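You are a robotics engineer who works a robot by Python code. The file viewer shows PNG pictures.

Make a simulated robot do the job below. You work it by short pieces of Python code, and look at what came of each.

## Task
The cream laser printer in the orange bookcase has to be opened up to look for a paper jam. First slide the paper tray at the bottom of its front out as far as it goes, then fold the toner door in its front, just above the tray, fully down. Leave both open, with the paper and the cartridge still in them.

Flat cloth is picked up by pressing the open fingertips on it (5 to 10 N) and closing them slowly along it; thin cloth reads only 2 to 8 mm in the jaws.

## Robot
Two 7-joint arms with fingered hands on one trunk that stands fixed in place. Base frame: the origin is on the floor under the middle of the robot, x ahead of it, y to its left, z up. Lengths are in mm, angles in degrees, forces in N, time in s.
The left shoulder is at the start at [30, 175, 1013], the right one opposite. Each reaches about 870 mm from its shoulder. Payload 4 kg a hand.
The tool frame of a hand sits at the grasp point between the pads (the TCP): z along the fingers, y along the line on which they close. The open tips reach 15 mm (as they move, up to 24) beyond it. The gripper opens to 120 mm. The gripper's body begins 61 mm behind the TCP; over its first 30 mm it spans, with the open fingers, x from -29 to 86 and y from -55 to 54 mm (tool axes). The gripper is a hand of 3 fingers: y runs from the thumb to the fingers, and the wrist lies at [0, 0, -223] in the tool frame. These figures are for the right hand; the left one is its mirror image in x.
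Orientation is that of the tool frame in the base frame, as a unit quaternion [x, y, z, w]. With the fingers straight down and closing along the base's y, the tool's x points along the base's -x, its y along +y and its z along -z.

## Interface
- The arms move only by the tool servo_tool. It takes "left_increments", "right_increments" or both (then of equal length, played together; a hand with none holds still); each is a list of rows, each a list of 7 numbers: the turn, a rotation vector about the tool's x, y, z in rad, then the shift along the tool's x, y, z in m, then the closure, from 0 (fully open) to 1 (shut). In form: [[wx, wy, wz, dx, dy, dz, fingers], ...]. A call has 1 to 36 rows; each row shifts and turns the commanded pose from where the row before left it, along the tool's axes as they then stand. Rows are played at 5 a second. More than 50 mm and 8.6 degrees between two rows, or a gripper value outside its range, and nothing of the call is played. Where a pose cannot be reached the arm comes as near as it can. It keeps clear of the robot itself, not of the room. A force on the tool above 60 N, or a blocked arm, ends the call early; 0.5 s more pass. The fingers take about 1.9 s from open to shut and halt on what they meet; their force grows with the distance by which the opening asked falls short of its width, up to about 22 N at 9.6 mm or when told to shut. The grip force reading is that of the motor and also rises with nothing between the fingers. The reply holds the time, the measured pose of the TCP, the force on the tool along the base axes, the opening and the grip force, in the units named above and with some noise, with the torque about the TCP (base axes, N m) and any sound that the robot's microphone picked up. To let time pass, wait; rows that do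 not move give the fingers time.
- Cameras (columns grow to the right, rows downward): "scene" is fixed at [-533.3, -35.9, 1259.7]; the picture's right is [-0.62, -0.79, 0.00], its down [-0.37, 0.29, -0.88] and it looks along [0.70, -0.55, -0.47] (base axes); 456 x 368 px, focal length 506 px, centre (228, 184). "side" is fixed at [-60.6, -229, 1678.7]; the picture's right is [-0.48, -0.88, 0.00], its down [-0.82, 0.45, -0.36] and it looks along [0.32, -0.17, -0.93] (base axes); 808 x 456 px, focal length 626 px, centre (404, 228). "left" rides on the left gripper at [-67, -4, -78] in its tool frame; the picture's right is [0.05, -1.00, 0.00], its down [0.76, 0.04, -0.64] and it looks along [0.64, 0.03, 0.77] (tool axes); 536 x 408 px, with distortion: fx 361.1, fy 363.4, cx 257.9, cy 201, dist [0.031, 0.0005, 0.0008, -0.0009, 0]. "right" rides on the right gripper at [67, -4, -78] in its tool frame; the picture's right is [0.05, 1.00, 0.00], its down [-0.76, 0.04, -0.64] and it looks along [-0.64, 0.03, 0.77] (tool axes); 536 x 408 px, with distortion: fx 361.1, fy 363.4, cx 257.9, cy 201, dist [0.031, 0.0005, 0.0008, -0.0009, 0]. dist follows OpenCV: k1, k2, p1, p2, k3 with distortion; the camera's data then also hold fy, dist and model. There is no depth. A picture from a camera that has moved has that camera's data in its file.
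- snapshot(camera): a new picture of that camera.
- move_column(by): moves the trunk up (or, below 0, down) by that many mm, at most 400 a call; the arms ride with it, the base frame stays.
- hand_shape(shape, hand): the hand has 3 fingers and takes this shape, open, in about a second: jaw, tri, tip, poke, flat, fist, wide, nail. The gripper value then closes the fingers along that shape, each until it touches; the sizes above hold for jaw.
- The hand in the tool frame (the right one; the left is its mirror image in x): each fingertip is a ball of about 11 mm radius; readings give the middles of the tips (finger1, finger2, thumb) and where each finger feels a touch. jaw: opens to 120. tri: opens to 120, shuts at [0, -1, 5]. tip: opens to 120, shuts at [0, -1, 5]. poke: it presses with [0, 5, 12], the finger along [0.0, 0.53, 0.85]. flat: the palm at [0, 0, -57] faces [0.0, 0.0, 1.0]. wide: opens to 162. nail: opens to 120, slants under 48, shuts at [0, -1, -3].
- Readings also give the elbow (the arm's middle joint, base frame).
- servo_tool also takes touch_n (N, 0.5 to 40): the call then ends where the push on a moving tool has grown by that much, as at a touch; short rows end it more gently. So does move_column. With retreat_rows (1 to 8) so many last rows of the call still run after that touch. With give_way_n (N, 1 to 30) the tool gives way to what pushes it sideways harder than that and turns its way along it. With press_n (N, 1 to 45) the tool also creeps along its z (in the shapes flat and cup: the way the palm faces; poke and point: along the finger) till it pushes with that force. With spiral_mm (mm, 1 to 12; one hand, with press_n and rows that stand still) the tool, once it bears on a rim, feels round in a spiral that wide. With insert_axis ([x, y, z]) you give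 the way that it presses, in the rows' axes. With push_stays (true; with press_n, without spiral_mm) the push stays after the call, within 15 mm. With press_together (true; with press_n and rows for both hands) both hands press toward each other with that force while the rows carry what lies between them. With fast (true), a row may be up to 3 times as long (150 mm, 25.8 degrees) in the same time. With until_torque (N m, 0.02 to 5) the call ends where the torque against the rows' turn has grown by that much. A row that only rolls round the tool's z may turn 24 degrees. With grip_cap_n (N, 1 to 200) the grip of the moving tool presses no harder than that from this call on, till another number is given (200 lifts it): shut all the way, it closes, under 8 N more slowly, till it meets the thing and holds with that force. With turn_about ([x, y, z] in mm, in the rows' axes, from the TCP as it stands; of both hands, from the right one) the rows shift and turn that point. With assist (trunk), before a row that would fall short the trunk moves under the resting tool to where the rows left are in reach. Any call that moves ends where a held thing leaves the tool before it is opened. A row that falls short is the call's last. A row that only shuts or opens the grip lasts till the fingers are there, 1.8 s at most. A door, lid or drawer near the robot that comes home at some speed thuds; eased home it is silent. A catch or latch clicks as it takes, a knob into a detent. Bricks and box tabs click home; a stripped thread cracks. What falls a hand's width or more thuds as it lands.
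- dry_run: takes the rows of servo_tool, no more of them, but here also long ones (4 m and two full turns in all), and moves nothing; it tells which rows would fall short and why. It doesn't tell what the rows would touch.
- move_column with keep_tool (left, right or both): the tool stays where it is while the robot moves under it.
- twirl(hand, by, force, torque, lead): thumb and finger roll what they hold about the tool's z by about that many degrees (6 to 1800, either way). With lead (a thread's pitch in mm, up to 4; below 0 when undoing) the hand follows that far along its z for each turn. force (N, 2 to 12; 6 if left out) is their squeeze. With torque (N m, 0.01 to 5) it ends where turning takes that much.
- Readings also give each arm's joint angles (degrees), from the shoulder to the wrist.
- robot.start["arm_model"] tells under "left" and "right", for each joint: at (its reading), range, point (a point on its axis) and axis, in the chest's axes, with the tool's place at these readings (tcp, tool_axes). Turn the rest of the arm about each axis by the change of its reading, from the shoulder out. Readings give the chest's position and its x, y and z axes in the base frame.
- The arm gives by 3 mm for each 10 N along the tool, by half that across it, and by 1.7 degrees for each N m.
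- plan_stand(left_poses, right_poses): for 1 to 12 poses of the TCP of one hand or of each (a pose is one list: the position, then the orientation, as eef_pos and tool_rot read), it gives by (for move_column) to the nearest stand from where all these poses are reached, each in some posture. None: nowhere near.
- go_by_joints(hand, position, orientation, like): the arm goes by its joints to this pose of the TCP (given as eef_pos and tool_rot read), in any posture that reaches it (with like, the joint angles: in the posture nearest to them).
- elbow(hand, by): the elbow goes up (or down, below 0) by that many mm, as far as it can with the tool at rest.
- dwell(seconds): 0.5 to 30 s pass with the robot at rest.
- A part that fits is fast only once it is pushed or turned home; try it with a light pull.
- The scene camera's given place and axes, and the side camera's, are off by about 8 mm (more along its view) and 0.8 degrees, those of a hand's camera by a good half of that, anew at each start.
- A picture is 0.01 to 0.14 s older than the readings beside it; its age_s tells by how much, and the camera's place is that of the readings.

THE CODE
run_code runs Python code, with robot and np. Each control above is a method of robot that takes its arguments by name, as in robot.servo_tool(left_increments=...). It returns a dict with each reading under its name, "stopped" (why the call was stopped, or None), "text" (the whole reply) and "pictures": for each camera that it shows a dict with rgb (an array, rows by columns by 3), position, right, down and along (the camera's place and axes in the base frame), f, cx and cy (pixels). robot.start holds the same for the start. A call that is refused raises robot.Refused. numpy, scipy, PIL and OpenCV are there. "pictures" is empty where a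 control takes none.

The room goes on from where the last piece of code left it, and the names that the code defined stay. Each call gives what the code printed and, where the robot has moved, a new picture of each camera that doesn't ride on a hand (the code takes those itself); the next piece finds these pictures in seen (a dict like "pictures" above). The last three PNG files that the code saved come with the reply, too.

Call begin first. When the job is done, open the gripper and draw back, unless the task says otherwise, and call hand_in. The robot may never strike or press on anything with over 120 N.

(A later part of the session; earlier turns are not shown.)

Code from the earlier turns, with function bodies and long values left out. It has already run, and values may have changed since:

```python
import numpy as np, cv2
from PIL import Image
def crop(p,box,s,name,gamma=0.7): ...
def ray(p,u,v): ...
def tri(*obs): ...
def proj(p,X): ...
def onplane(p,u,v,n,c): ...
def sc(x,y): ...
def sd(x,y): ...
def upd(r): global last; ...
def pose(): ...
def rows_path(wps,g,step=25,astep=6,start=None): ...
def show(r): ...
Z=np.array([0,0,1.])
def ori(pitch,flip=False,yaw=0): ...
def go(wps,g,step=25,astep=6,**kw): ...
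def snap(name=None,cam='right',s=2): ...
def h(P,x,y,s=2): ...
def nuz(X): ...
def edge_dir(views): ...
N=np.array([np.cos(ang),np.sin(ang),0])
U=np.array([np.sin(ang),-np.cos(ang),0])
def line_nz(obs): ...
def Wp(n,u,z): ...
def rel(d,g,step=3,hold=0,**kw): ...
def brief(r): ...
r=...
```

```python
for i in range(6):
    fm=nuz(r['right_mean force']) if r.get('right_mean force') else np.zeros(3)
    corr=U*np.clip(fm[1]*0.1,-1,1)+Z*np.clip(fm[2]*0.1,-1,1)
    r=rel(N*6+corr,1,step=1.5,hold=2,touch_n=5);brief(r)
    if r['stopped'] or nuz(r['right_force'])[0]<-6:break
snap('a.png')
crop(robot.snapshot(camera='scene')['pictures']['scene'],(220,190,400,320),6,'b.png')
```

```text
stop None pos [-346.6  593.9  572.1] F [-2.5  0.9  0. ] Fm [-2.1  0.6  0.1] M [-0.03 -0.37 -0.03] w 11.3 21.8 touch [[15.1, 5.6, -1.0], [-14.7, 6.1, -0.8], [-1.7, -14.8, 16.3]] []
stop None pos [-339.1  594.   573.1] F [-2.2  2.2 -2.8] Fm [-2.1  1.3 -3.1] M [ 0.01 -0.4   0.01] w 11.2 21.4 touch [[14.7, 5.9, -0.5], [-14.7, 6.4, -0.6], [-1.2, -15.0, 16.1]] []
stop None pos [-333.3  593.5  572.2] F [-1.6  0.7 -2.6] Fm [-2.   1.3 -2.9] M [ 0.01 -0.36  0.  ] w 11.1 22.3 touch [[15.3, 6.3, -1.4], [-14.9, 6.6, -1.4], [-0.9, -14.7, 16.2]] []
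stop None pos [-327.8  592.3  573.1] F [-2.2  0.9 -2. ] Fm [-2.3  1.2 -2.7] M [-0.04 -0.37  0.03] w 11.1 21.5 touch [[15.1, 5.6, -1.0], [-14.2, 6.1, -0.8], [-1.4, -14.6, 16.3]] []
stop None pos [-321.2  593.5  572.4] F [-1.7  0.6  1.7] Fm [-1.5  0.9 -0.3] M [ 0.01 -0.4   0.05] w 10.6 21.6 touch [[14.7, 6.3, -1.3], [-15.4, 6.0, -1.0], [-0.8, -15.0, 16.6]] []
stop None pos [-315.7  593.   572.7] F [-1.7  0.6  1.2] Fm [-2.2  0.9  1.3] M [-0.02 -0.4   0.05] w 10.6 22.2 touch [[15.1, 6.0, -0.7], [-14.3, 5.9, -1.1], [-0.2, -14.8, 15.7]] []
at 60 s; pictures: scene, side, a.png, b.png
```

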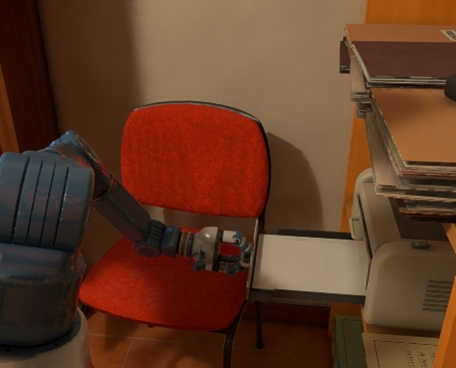

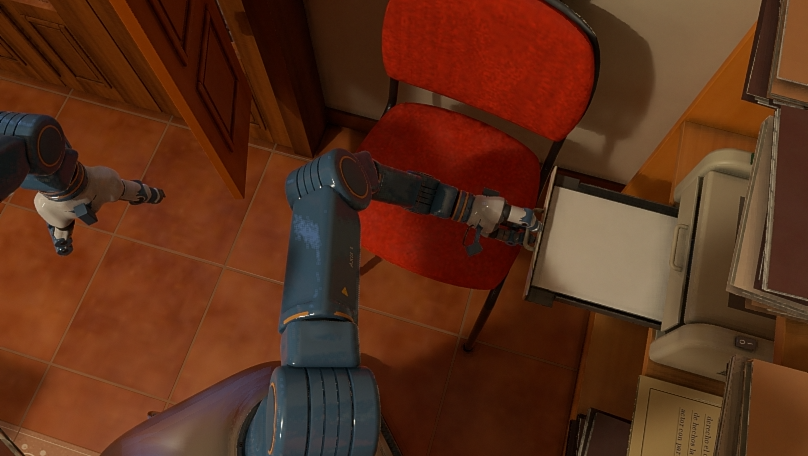

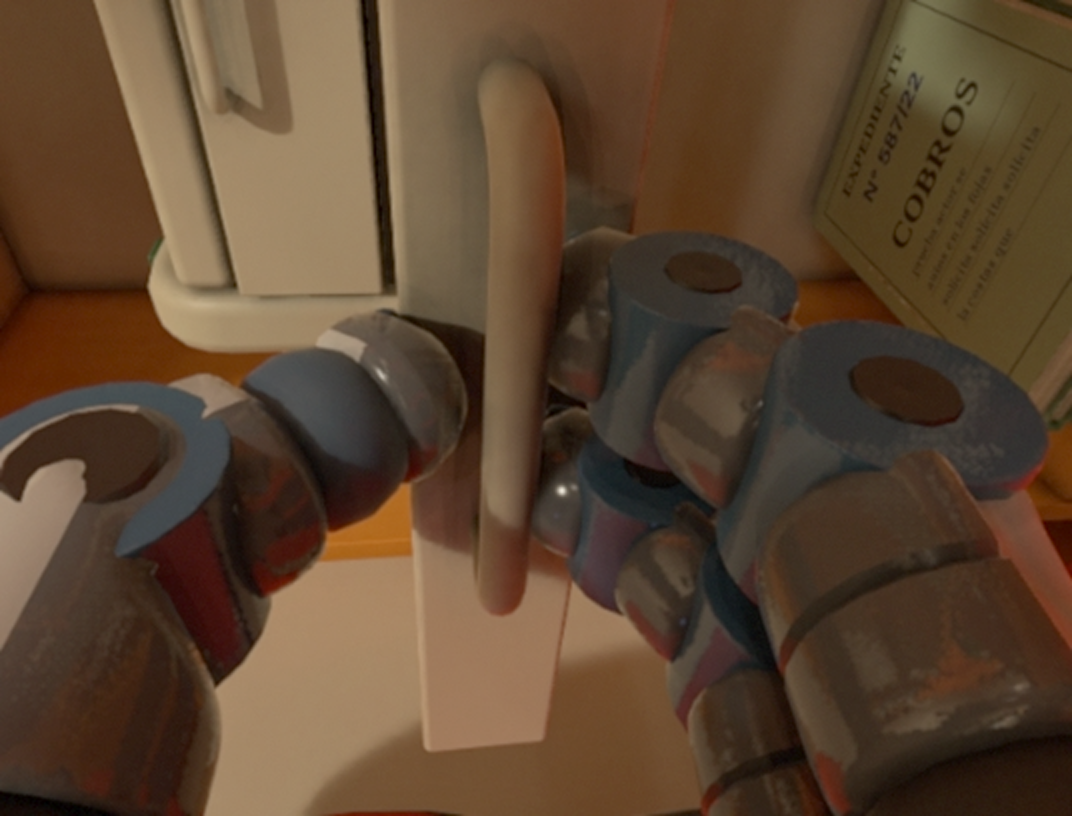

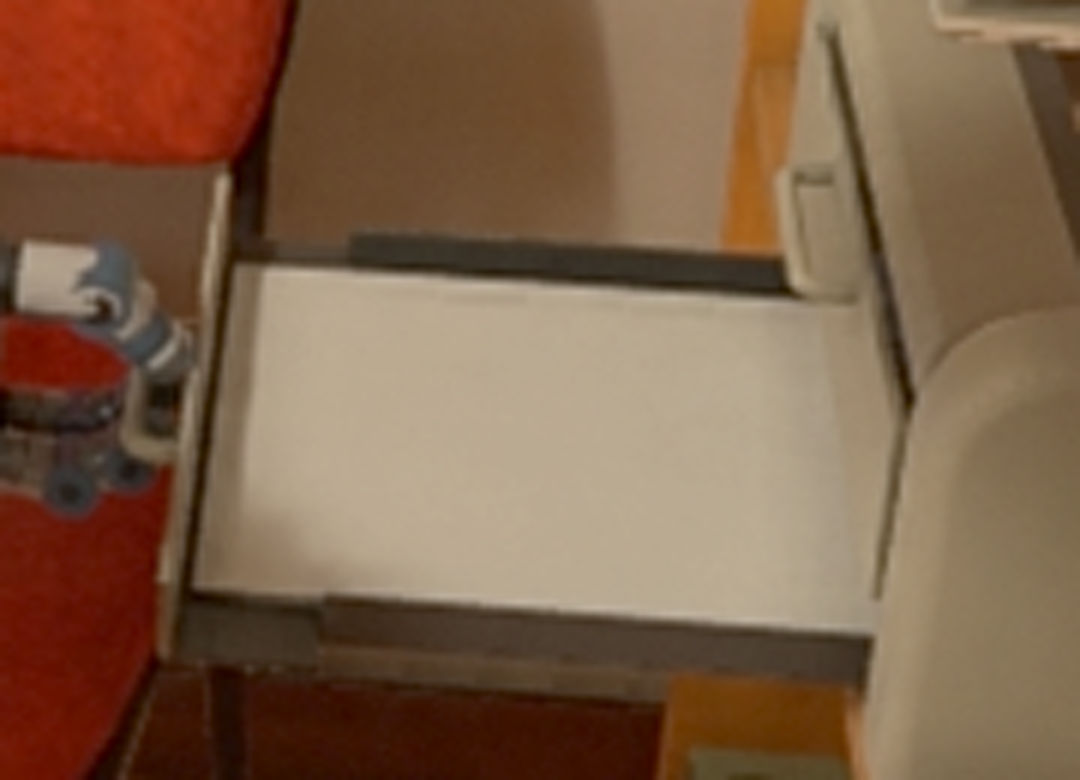

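```python
for i in range(5):
    fm=nuz(r['right_mean force']) if r.get('right_mean force') else np.zeros(3)
    corr=U*np.clip(fm[1]*0.1,-1,1)+Z*np.clip(fm[2]*0.1,-1,1)
    r=rel(N*5+corr,1,step=1.25,hold=2,touch_n=5);brief(r)
    if r['stopped'] or nuz(r['right_force'])[0]<-6:break
snap('a.png')
crop(robot.snapshot(camera='scene')['pictures']['scene'],(220,190,400,320),6,'b.png')
```

```text
stop None pos [-309.6  592.3  571.5] F [-2.1  1.   0. ] Fm [-2.   1.2  0.3] M [-0.   -0.41 -0.01] w 10.6 21.9 touch [[15.4, 6.4, -1.6], [-15.4, 6.1, -1.1], [-0.8, -15.1, 16.2]] []
stop None pos [-305.5  593.5  571.7] F [-1.6  1.1 -4.5] Fm [-1.6  1.4 -3. ] M [-0.02 -0.37  0.04] w 10.6 22.1 touch [[14.8, 6.4, -0.8], [-15.3, 6.3, -0.9], [-0.7, -15.1, 16.8]] []
stop None pos [-300.3  593.5  571. ] F [-1.8  1.3  0.5] Fm [-1.6  1.   0.9] M [-0.02 -0.4   0.03] w 10.6 22.0 touch [[15.0, 5.6, -1.3], [-15.3, 5.9, -0.9], [-1.3, -15.8, 16.5]] []
stop stopped in row 5 (right hand): the force on the tool changed by as much as was asked; the commanded pose now lies on the row's line, as far along as the tool got pos [-299.8  593.4  570.9] F [-2.4 -0.3 -1.3] Fm None M [-0.04 -0.4   0.03] w 10.4 21.9 touch [[14.4, 6.1, -0.9], [-15.0, 5.7, -0.6], [-1.3, -15.3, 16.5]] []
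at 66 s; pictures: scene, side, a.png, b.png
```

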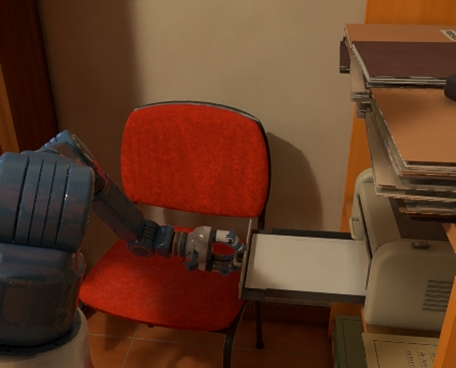

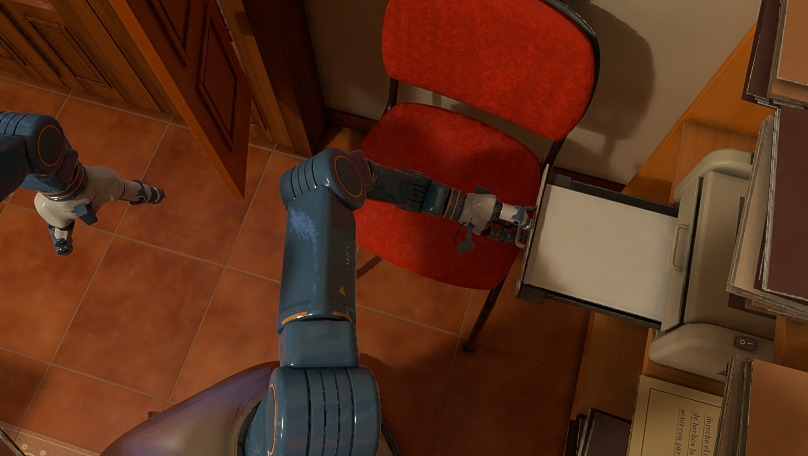

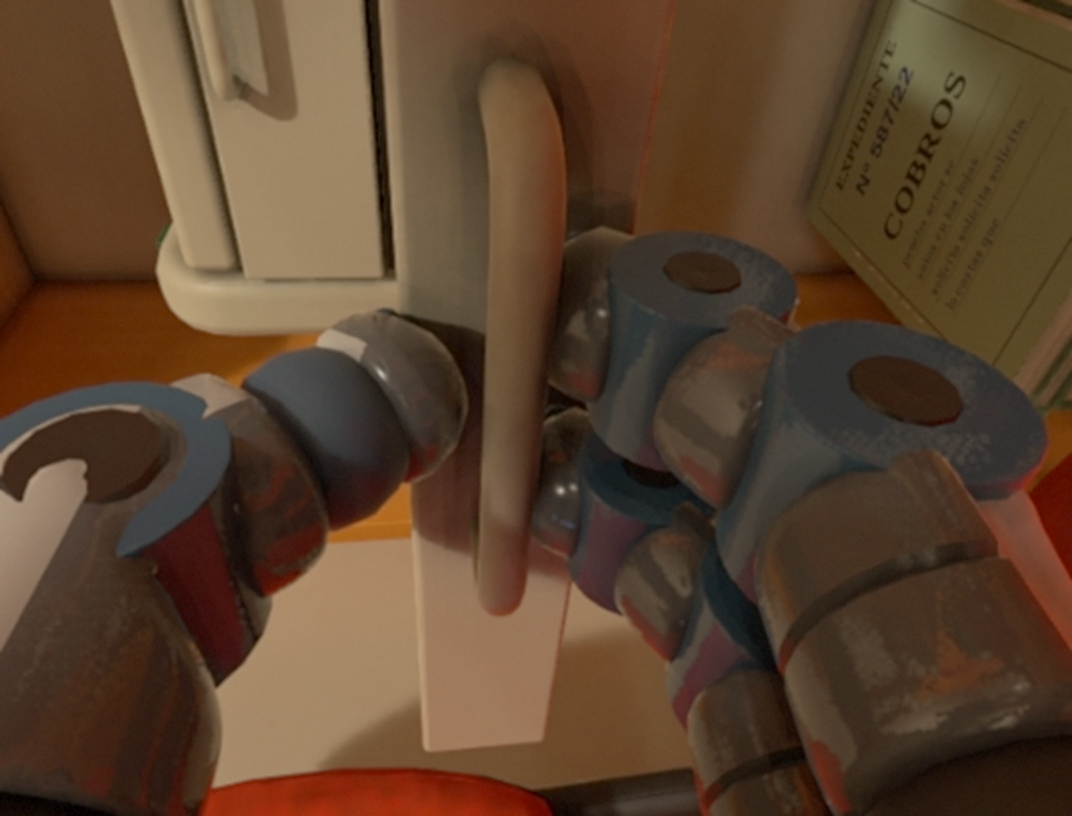

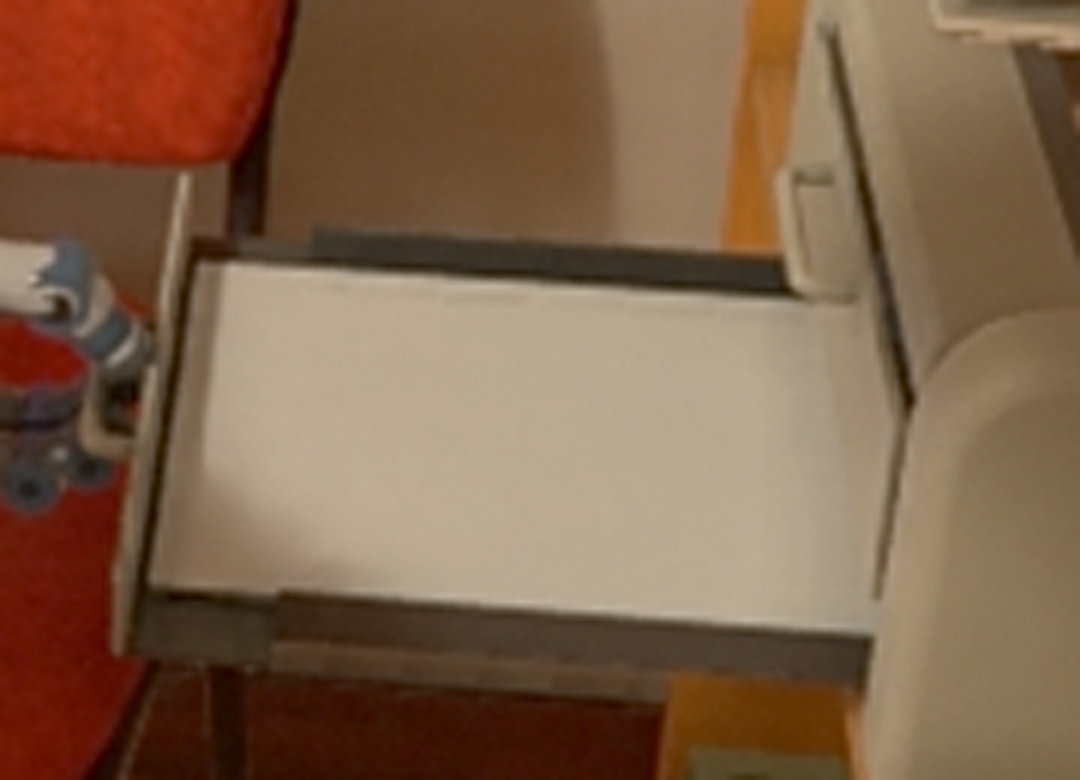

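```python
for i in range(5):
    r=rel(N*1.2,1,step=1.2,hold=4);brief(r)
    if r['stopped'] or nuz(r['right_mean force'])[0]<-9:break
snap('a.png')
```

```text
stop None pos [-299.8  593.4  570.8] F [-2.9 -0.2  0.4] Fm [-2.7  0.3 -0.2] M [-0.01 -0.41  0.  ] w 10.4 22.1 touch [[15.1, 5.5, -0.5], [-15.4, 5.8, -1.7], [-1.8, -14.8, 16.0]] []
stop None pos [-299.8  593.4  571. ] F [-5.7  1.4 -2.6] Fm [-5.   1.4 -2.2] M [-0.02 -0.32  0.  ] w 10.5 22.1 touch [[14.6, 6.1, -1.3], [-14.6, 6.3, -1.3], [-2.0, -15.2, 15.8]] []
stop None pos [-299.7  593.3  570.9] F [-8.6  2.6 -4.1] Fm [-8.4  2.7 -3.2] M [-0.02 -0.29  0.02] w 10.5 21.9 touch [[15.0, 6.0, -0.9], [-14.7, 6.1, -1.1], [-3.6, -14.9, 15.8]] []
stop None pos [-298.7  591.8  571.7] F [-10.8   2.9  -3.6] Fm [-10.5   3.3  -3.3] M [ 0.01 -0.26  0.04] w 10.4 22.2 touch [[14.4, 5.5, 0.2], [-14.8, 6.1, -2.1], [-3.1, -15.6, 16.2]] []
at 70 s; pictures: scene, side, a.png
```

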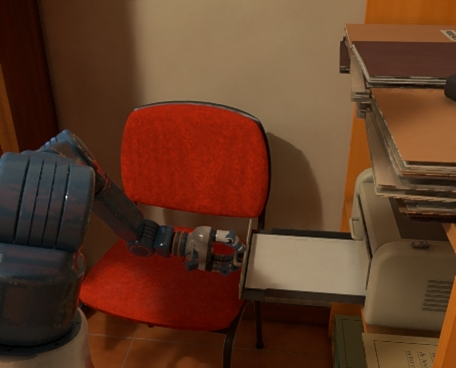

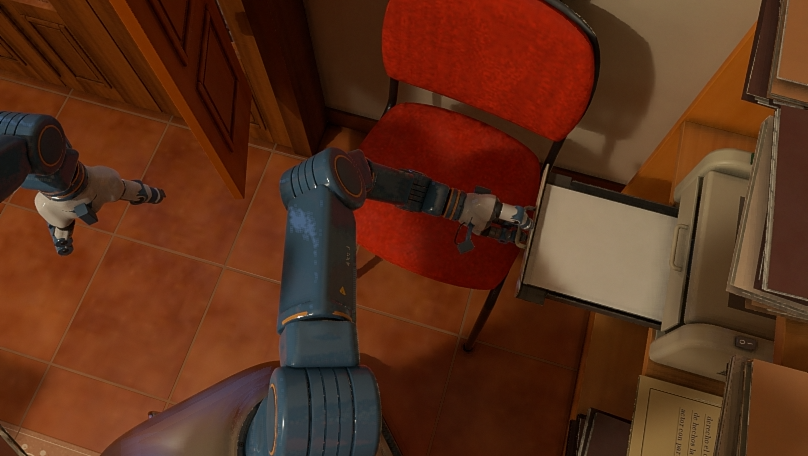

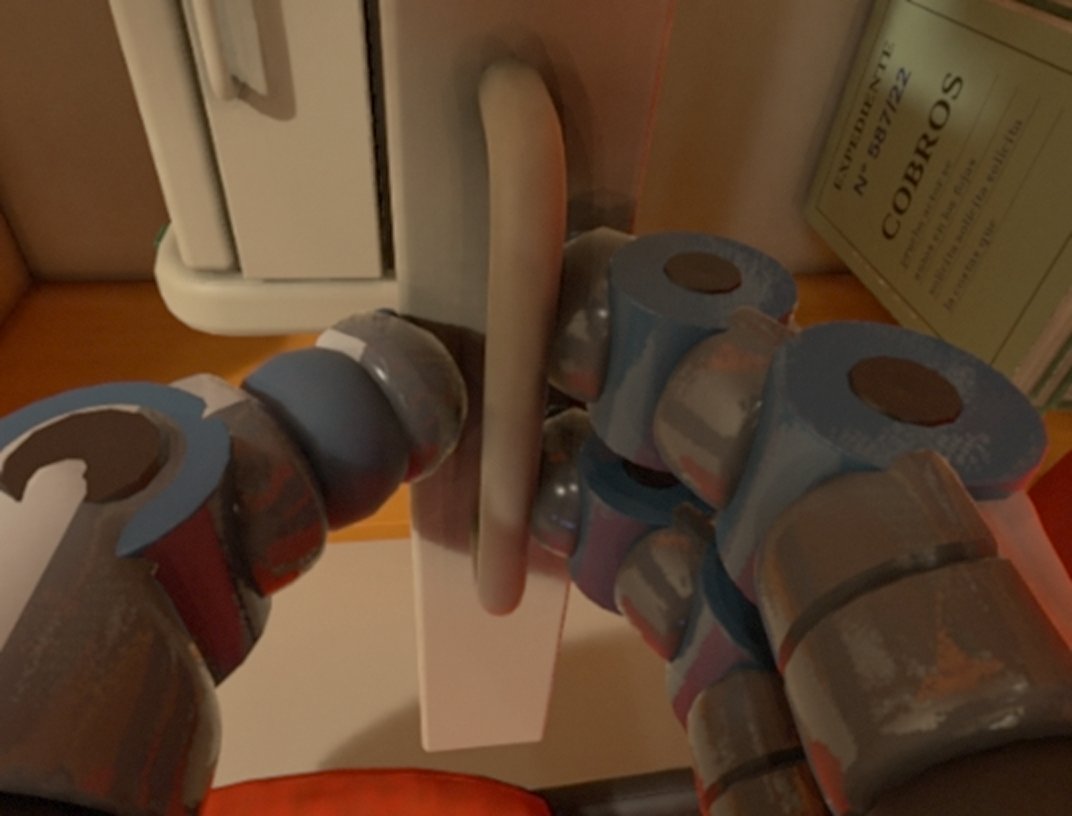

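```python
r=rel(-N*2,1,step=1,hold=2);brief(r)
r=upd(robot.servo_tool(right_increments=[[0,0,0,0,0,0,g] for g in (0.95,0.92,0.89,0.86,0.82,0.78,0.75,0.75)]));brief(r)
Pa=snap('a.png')
r=rel(N*45+Z*3,0.75,step=4,hold=2,touch_n=4);brief(r)
Pb=snap('b.png')
```

```text
stop None pos [-298.8  591.8  571.8] F [-6.9  1.5 -2.7] Fm [-6.7  1.9 -2.8] M [-0.   -0.33  0.02] w 10.4 21.9 touch [[15.1, 6.2, -0.7], [-14.7, 6.4, -1.0], [-2.1, -14.8, 15.9]] []
stop None pos [-299.   592.1  571.6] F [-1.3  0.4  0. ] Fm [-0.2  0.  -0.4] M [ 0.01 -0.01  0.  ] w 29.0 0.1 touch None []
stop None pos [-250.6  592.6  576. ] F [ 0.4 -0.7  0.1] Fm [ 0.3 -0.2  0.2] M [ 0.02 -0.05 -0.02] w 29.1 0.1 touch None []
at 78 s; pictures: scene, side, a.png, b.png
```

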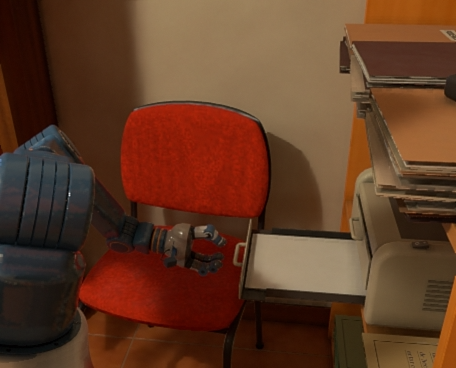

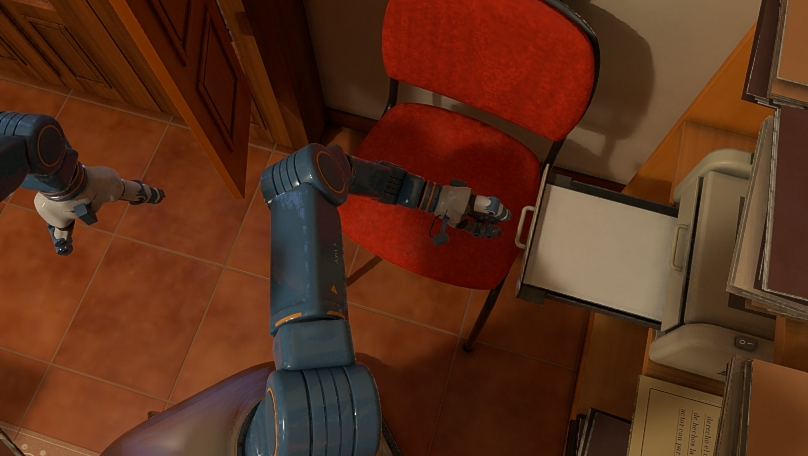

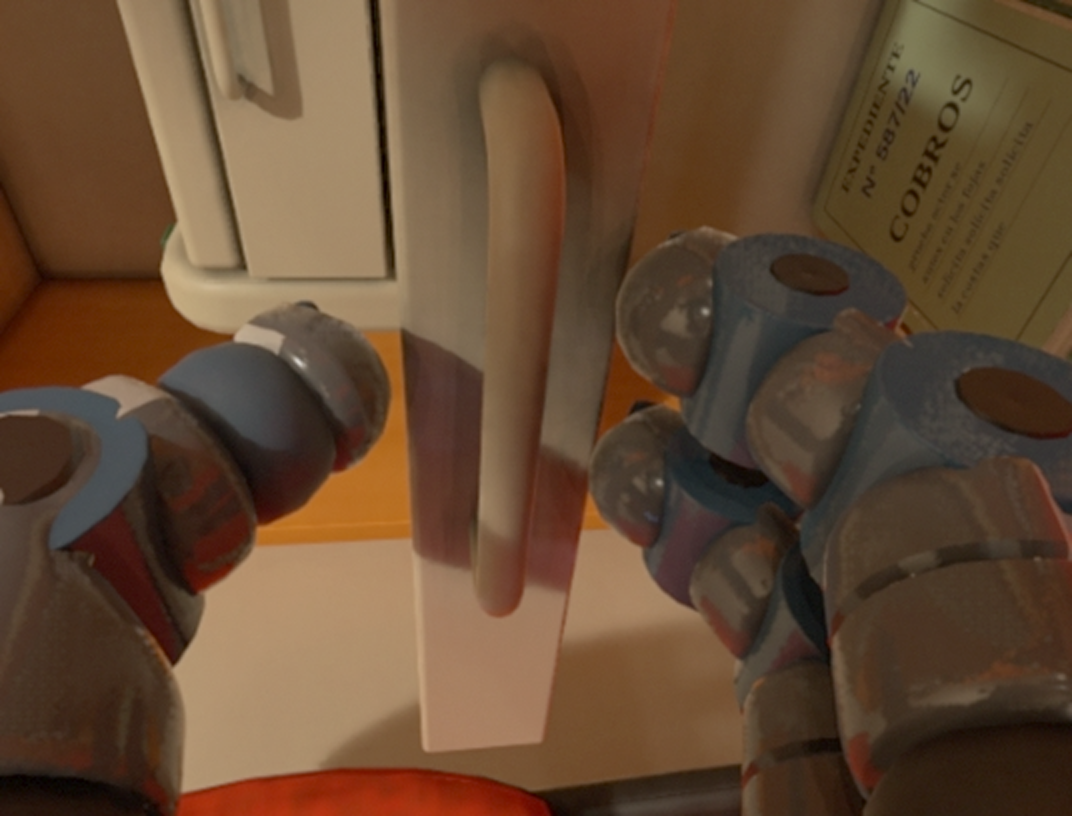

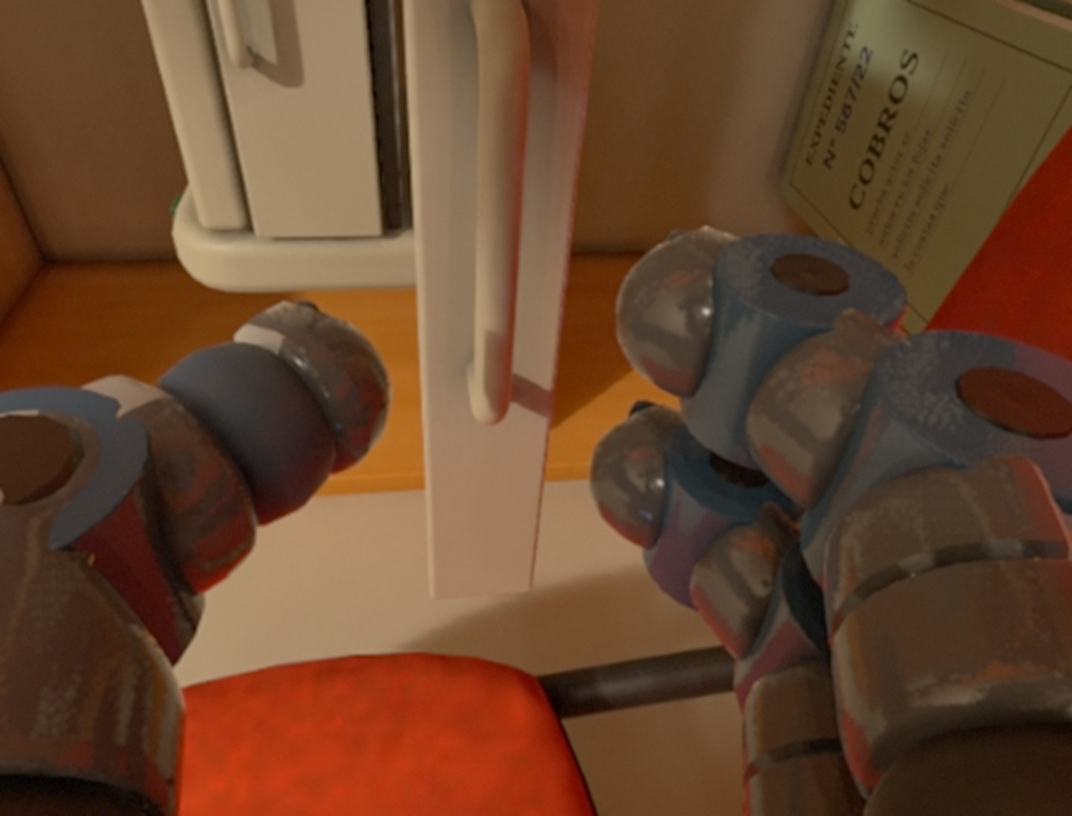

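```python
Rd=ori(3)
wp=[(Wp(-255,593,690),ori(8)),(Wp(-440,593,685),Rd),(Wp(-505,593,664),Rd)]
print(robot.dry_run(right_increments=rows_path(wp+[(Wp(-552,593,662),Rd),(Wp(-520,593,645),Rd)],0.75,step=30))['text'])
r=go(wp[:2],0.75,step=18);brief(r)
r=go(wp[2:],0.78,step=10);brief(r);show(r)
P8=snap()
def mark(P,pts,name):
    im=cv2.resize(P['rgb'],None,fx=2,fy=2,interpolation=cv2.INTER_CUBIC).copy()
    im=((im/255.)**0.7*255).astype(np.uint8)
    for X in pts:
        q=proj(P,X)*2+.5;cv2.circle(im,tuple(int(a) for a in q),3,(255,0,0),-1)
    Image.fromarray(im).save(name)
mark(P8,[Wp(-549.5,u,663) for u in (555,575,593,610,632)],'a.png')
crop(robot.snapshot(camera='scene')['pictures']['scene'],(220,160,400,320),6,'b.png')
```

```text
every row is in reach
right fingertips at the last pose, as now bent (base frame): [[38.0, -779.0, 620.0], [59.0, -800.0, 620.0], [48.0, -790.0, 673.0]]
stop None pos [-440.5  592.3  685.5] F [-0.3  0.6 -1.1] Fm None M [ 0.01  0.01 -0.01] w 29.1 0.0 touch None []
stop None pos [-504.   593.1  664.5] F [ 0.5 -0.5  1. ] Fm None M [-0.03  0.01  0.01] w 26.4 0.2 touch None []
stop None | t 83.8
   right_eef_pos [63.0, -775.7, 664.5]
   right_tool_rot [0.277, 0.666, -0.64, -0.263]
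   right_force [0.0, 0.7, 1.0]
   right_moment [-0.01, -0.03, 0.01]
   right_gripper_width 26.4
   right_grasp_force 0.2
   right_fingertips [[14.7, 24.1, 3.4], [-14.9, 23.7, 4.1], [-0.4, -24.7, 2.9]]
   right_joint angles [38.1, 84.6, -62.7, 74.0, -63.0, 45.4, -23.0]
   right_elbow [272.6, -396.1, 884.1]
   chest position [0.0, -0.3, 947.0]
  > right joints allow a turn about the tool's z of: [250.0, -150.0]
  > trunk travel left (down, up): [-10.0, 530.0]
at 84 s; pictures: scene, side, a.png, b.png
```

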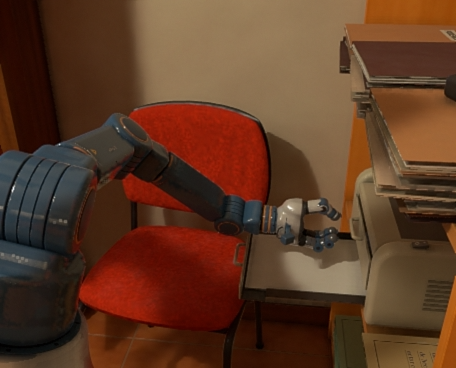

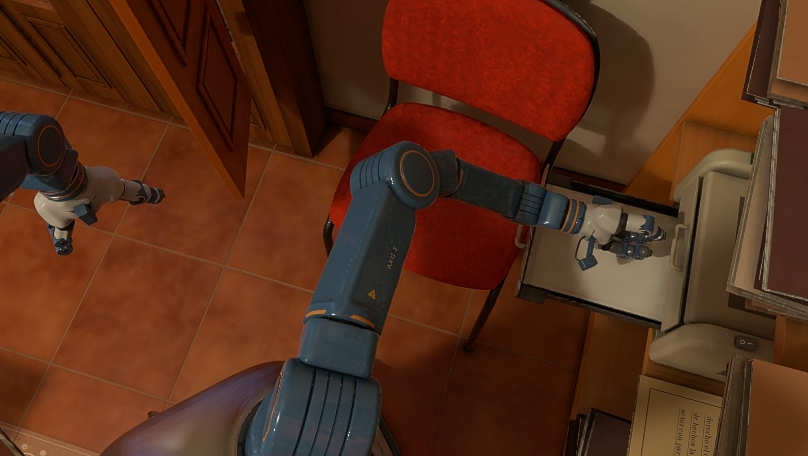

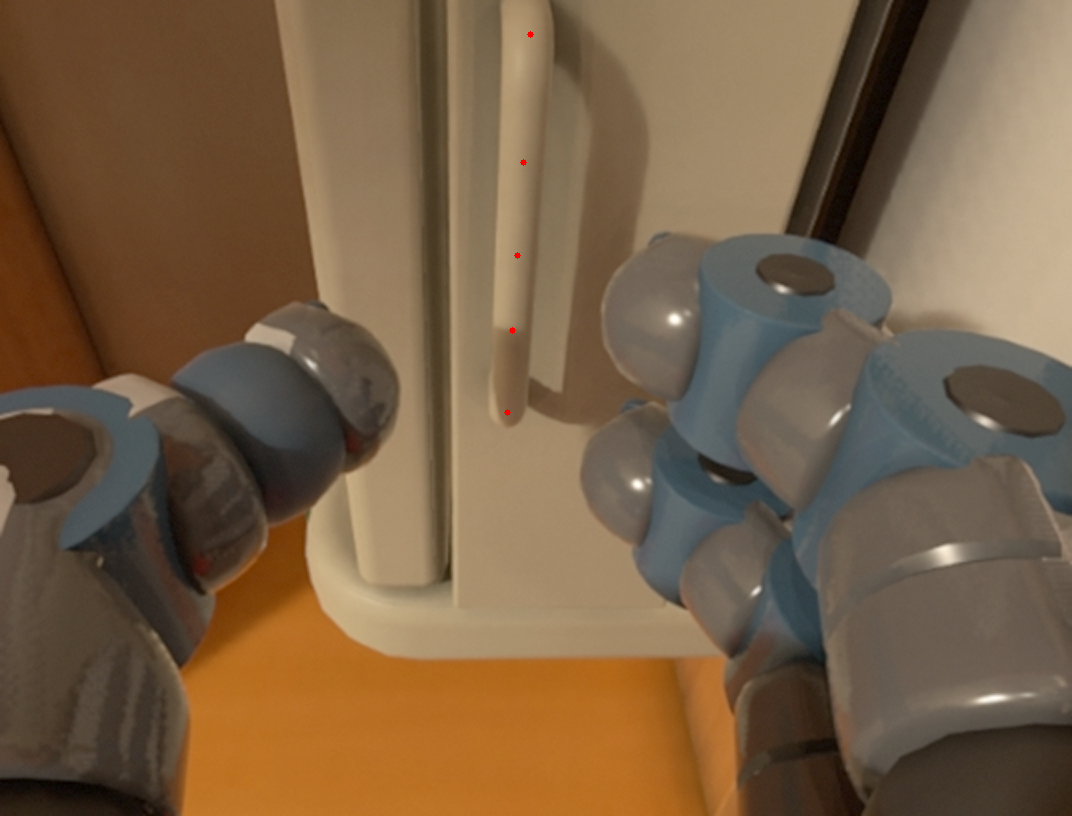

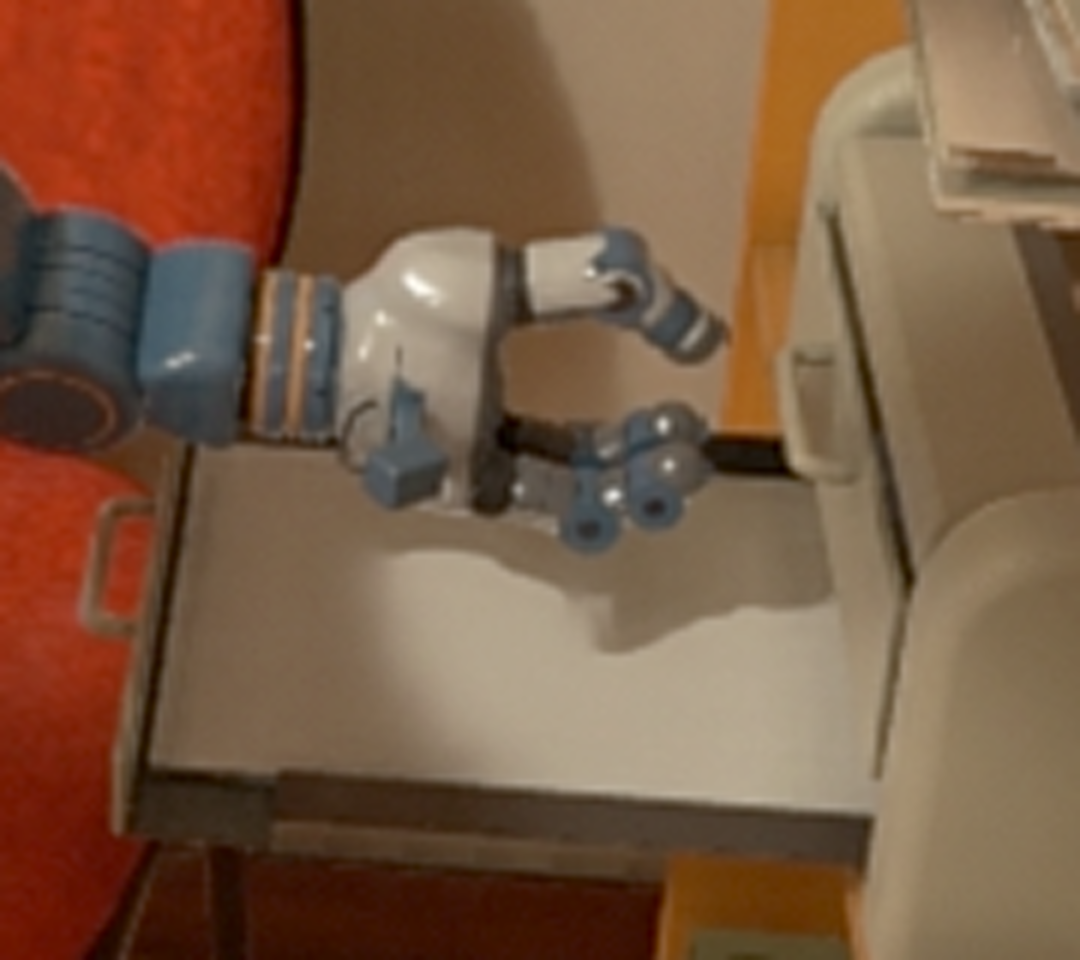

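```python
r=go([(Wp(-535,593,662),Rd),(Wp(-549,593,661.5),Rd)],0.78,step=4,touch_n=2.5);brief(r)
r=rel(N*0,0.78,hold=2);brief(r)
P9=snap()
mark(P9,[Wp(-549.5,u,663) for u in (555,575,593,610,632)],'a.png')
crop(robot.snapshot(camera='scene')['pictures']['scene'],(280,170,400,300),7,'b.png')
```

```text
stop None pos [-550.3  593.8  661.3] F [-0.4 -0.1  0.2] Fm None M [-0.02  0.02  0.  ] w 26.4 0.1 touch None []
stop None pos [-550.3  593.9  661.5] F [-0.4 -0.1 -0.2] Fm [-0.5  0.1  0. ] M [-0.03 -0.01 -0.02] w 26.4 0.1 touch None []
at 87 s; pictures: scene, side, a.png, b.png
```

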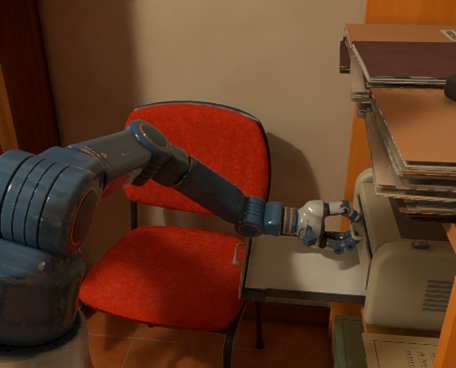

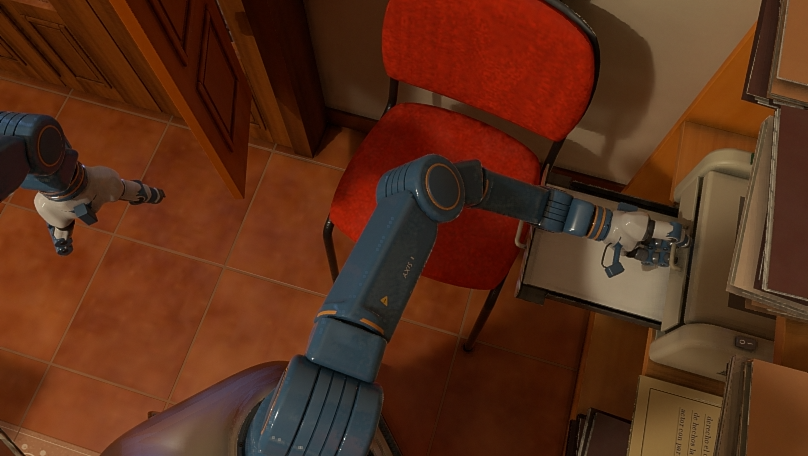

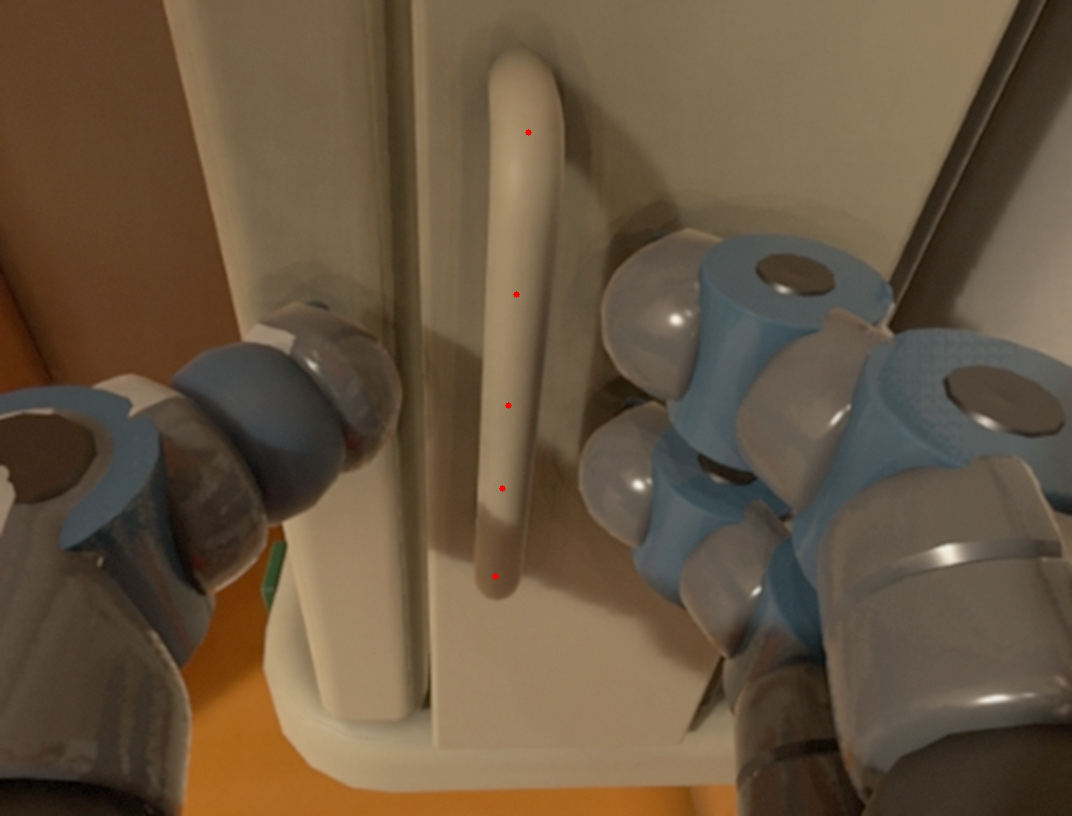

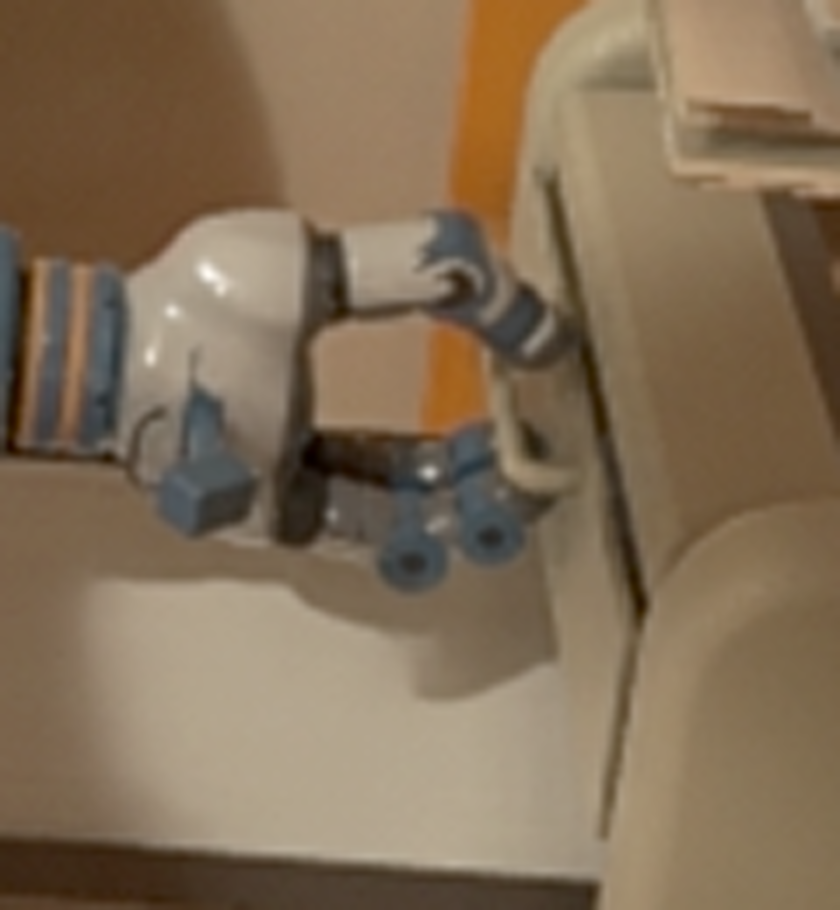

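```python
r=rel(-Z*1+N*0.5,0.78,hold=1);brief(r)
r=upd(robot.servo_tool(right_increments=[[0,0,0,0,0,0,g] for g in (0.85,0.9,0.95,1,1,1)],grip_cap_n=12));brief(r)
snap('a.png')
hn,hz=-571.,603.
def bar(th):
    a=np.radians(th);dn,dz=-549.5-hn,663-hz
    return Wp(hn+dn*np.cos(a)+dz*np.sin(a),593,hz-dn*np.sin(a)+dz*np.cos(a))
th=0
for i in range(4):
    r=rel(bar(th+2.5)-bar(th),1,step=1.4,hold=3,touch_n=10);th+=2.5;print(th,end=' ');brief(r)
    if r['stopped'] or np.linalg.norm(r['right_force'])>12:break
P10=snap('b.png')
crop(robot.snapshot(camera='scene')['pictures']['scene'],(280,170,400,300),7,'c.png')
```

```text
stop None pos [-550.1  595.   660. ] F [-0.4  0.4  0. ] Fm None M [-0.04 -0.02  0.01] w 26.4 0.1 touch None []
stop None pos [-550.7  594.8  659.7] F [-1.6  0.  -1.3] Fm [-0.4  0.1  0.1] M [-0.02 -0.04  0.02] w 8.4 12.3 touch [[15.0, 3.3, 1.0], [-14.3, 4.2, 0.6], [-0.2, -4.1, -0.5]] []
2.5 stop None pos [-548.   593.7  659.2] F [-2.2  0.6 -0.4] Fm [-2.2  0.2  0.2] M [-0.01  0.    0.02] w 8.4 12.6 touch [[15.6, 4.2, 0.8], [-14.8, 4.2, 0.4], [0.3, -3.6, -0.1]] []
5.0 stop None pos [-544.4  593.1  657.9] F [-1.5  1.9 -0.5] Fm [-1.7  1.9  0.1] M [0.04 0.01 0.02] w 8.5 11.5 touch [[15.0, 4.8, 1.1], [-15.0, 4.2, 1.4], [-0.1, -3.4, 3.0]] []
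7.5 stop None pos [-543.1  594.8  656.2] F [-2.1  1.2  0.3] Fm [-2.   0.4  0.1] M [-0.03 -0.03 -0.03] w 8.3 12.0 touch [[14.9, 5.7, 1.0], [-15.2, 4.3, 1.0], [0.2, -5.7, 4.1]] []
10.0 stop None pos [-540.8  594.3  655.8] F [-1.4  1.4  1. ] Fm [-1.4  0.6  1. ] M [-0.04 -0.05  0.02] w 7.8 12.3 touch [[15.1, 3.9, 2.1], [-14.8, 3.5, 1.5], [-0.1, -5.3, 6.3]] []
at 96 s; pictures: scene, side, a.png, b.png, c.png
```

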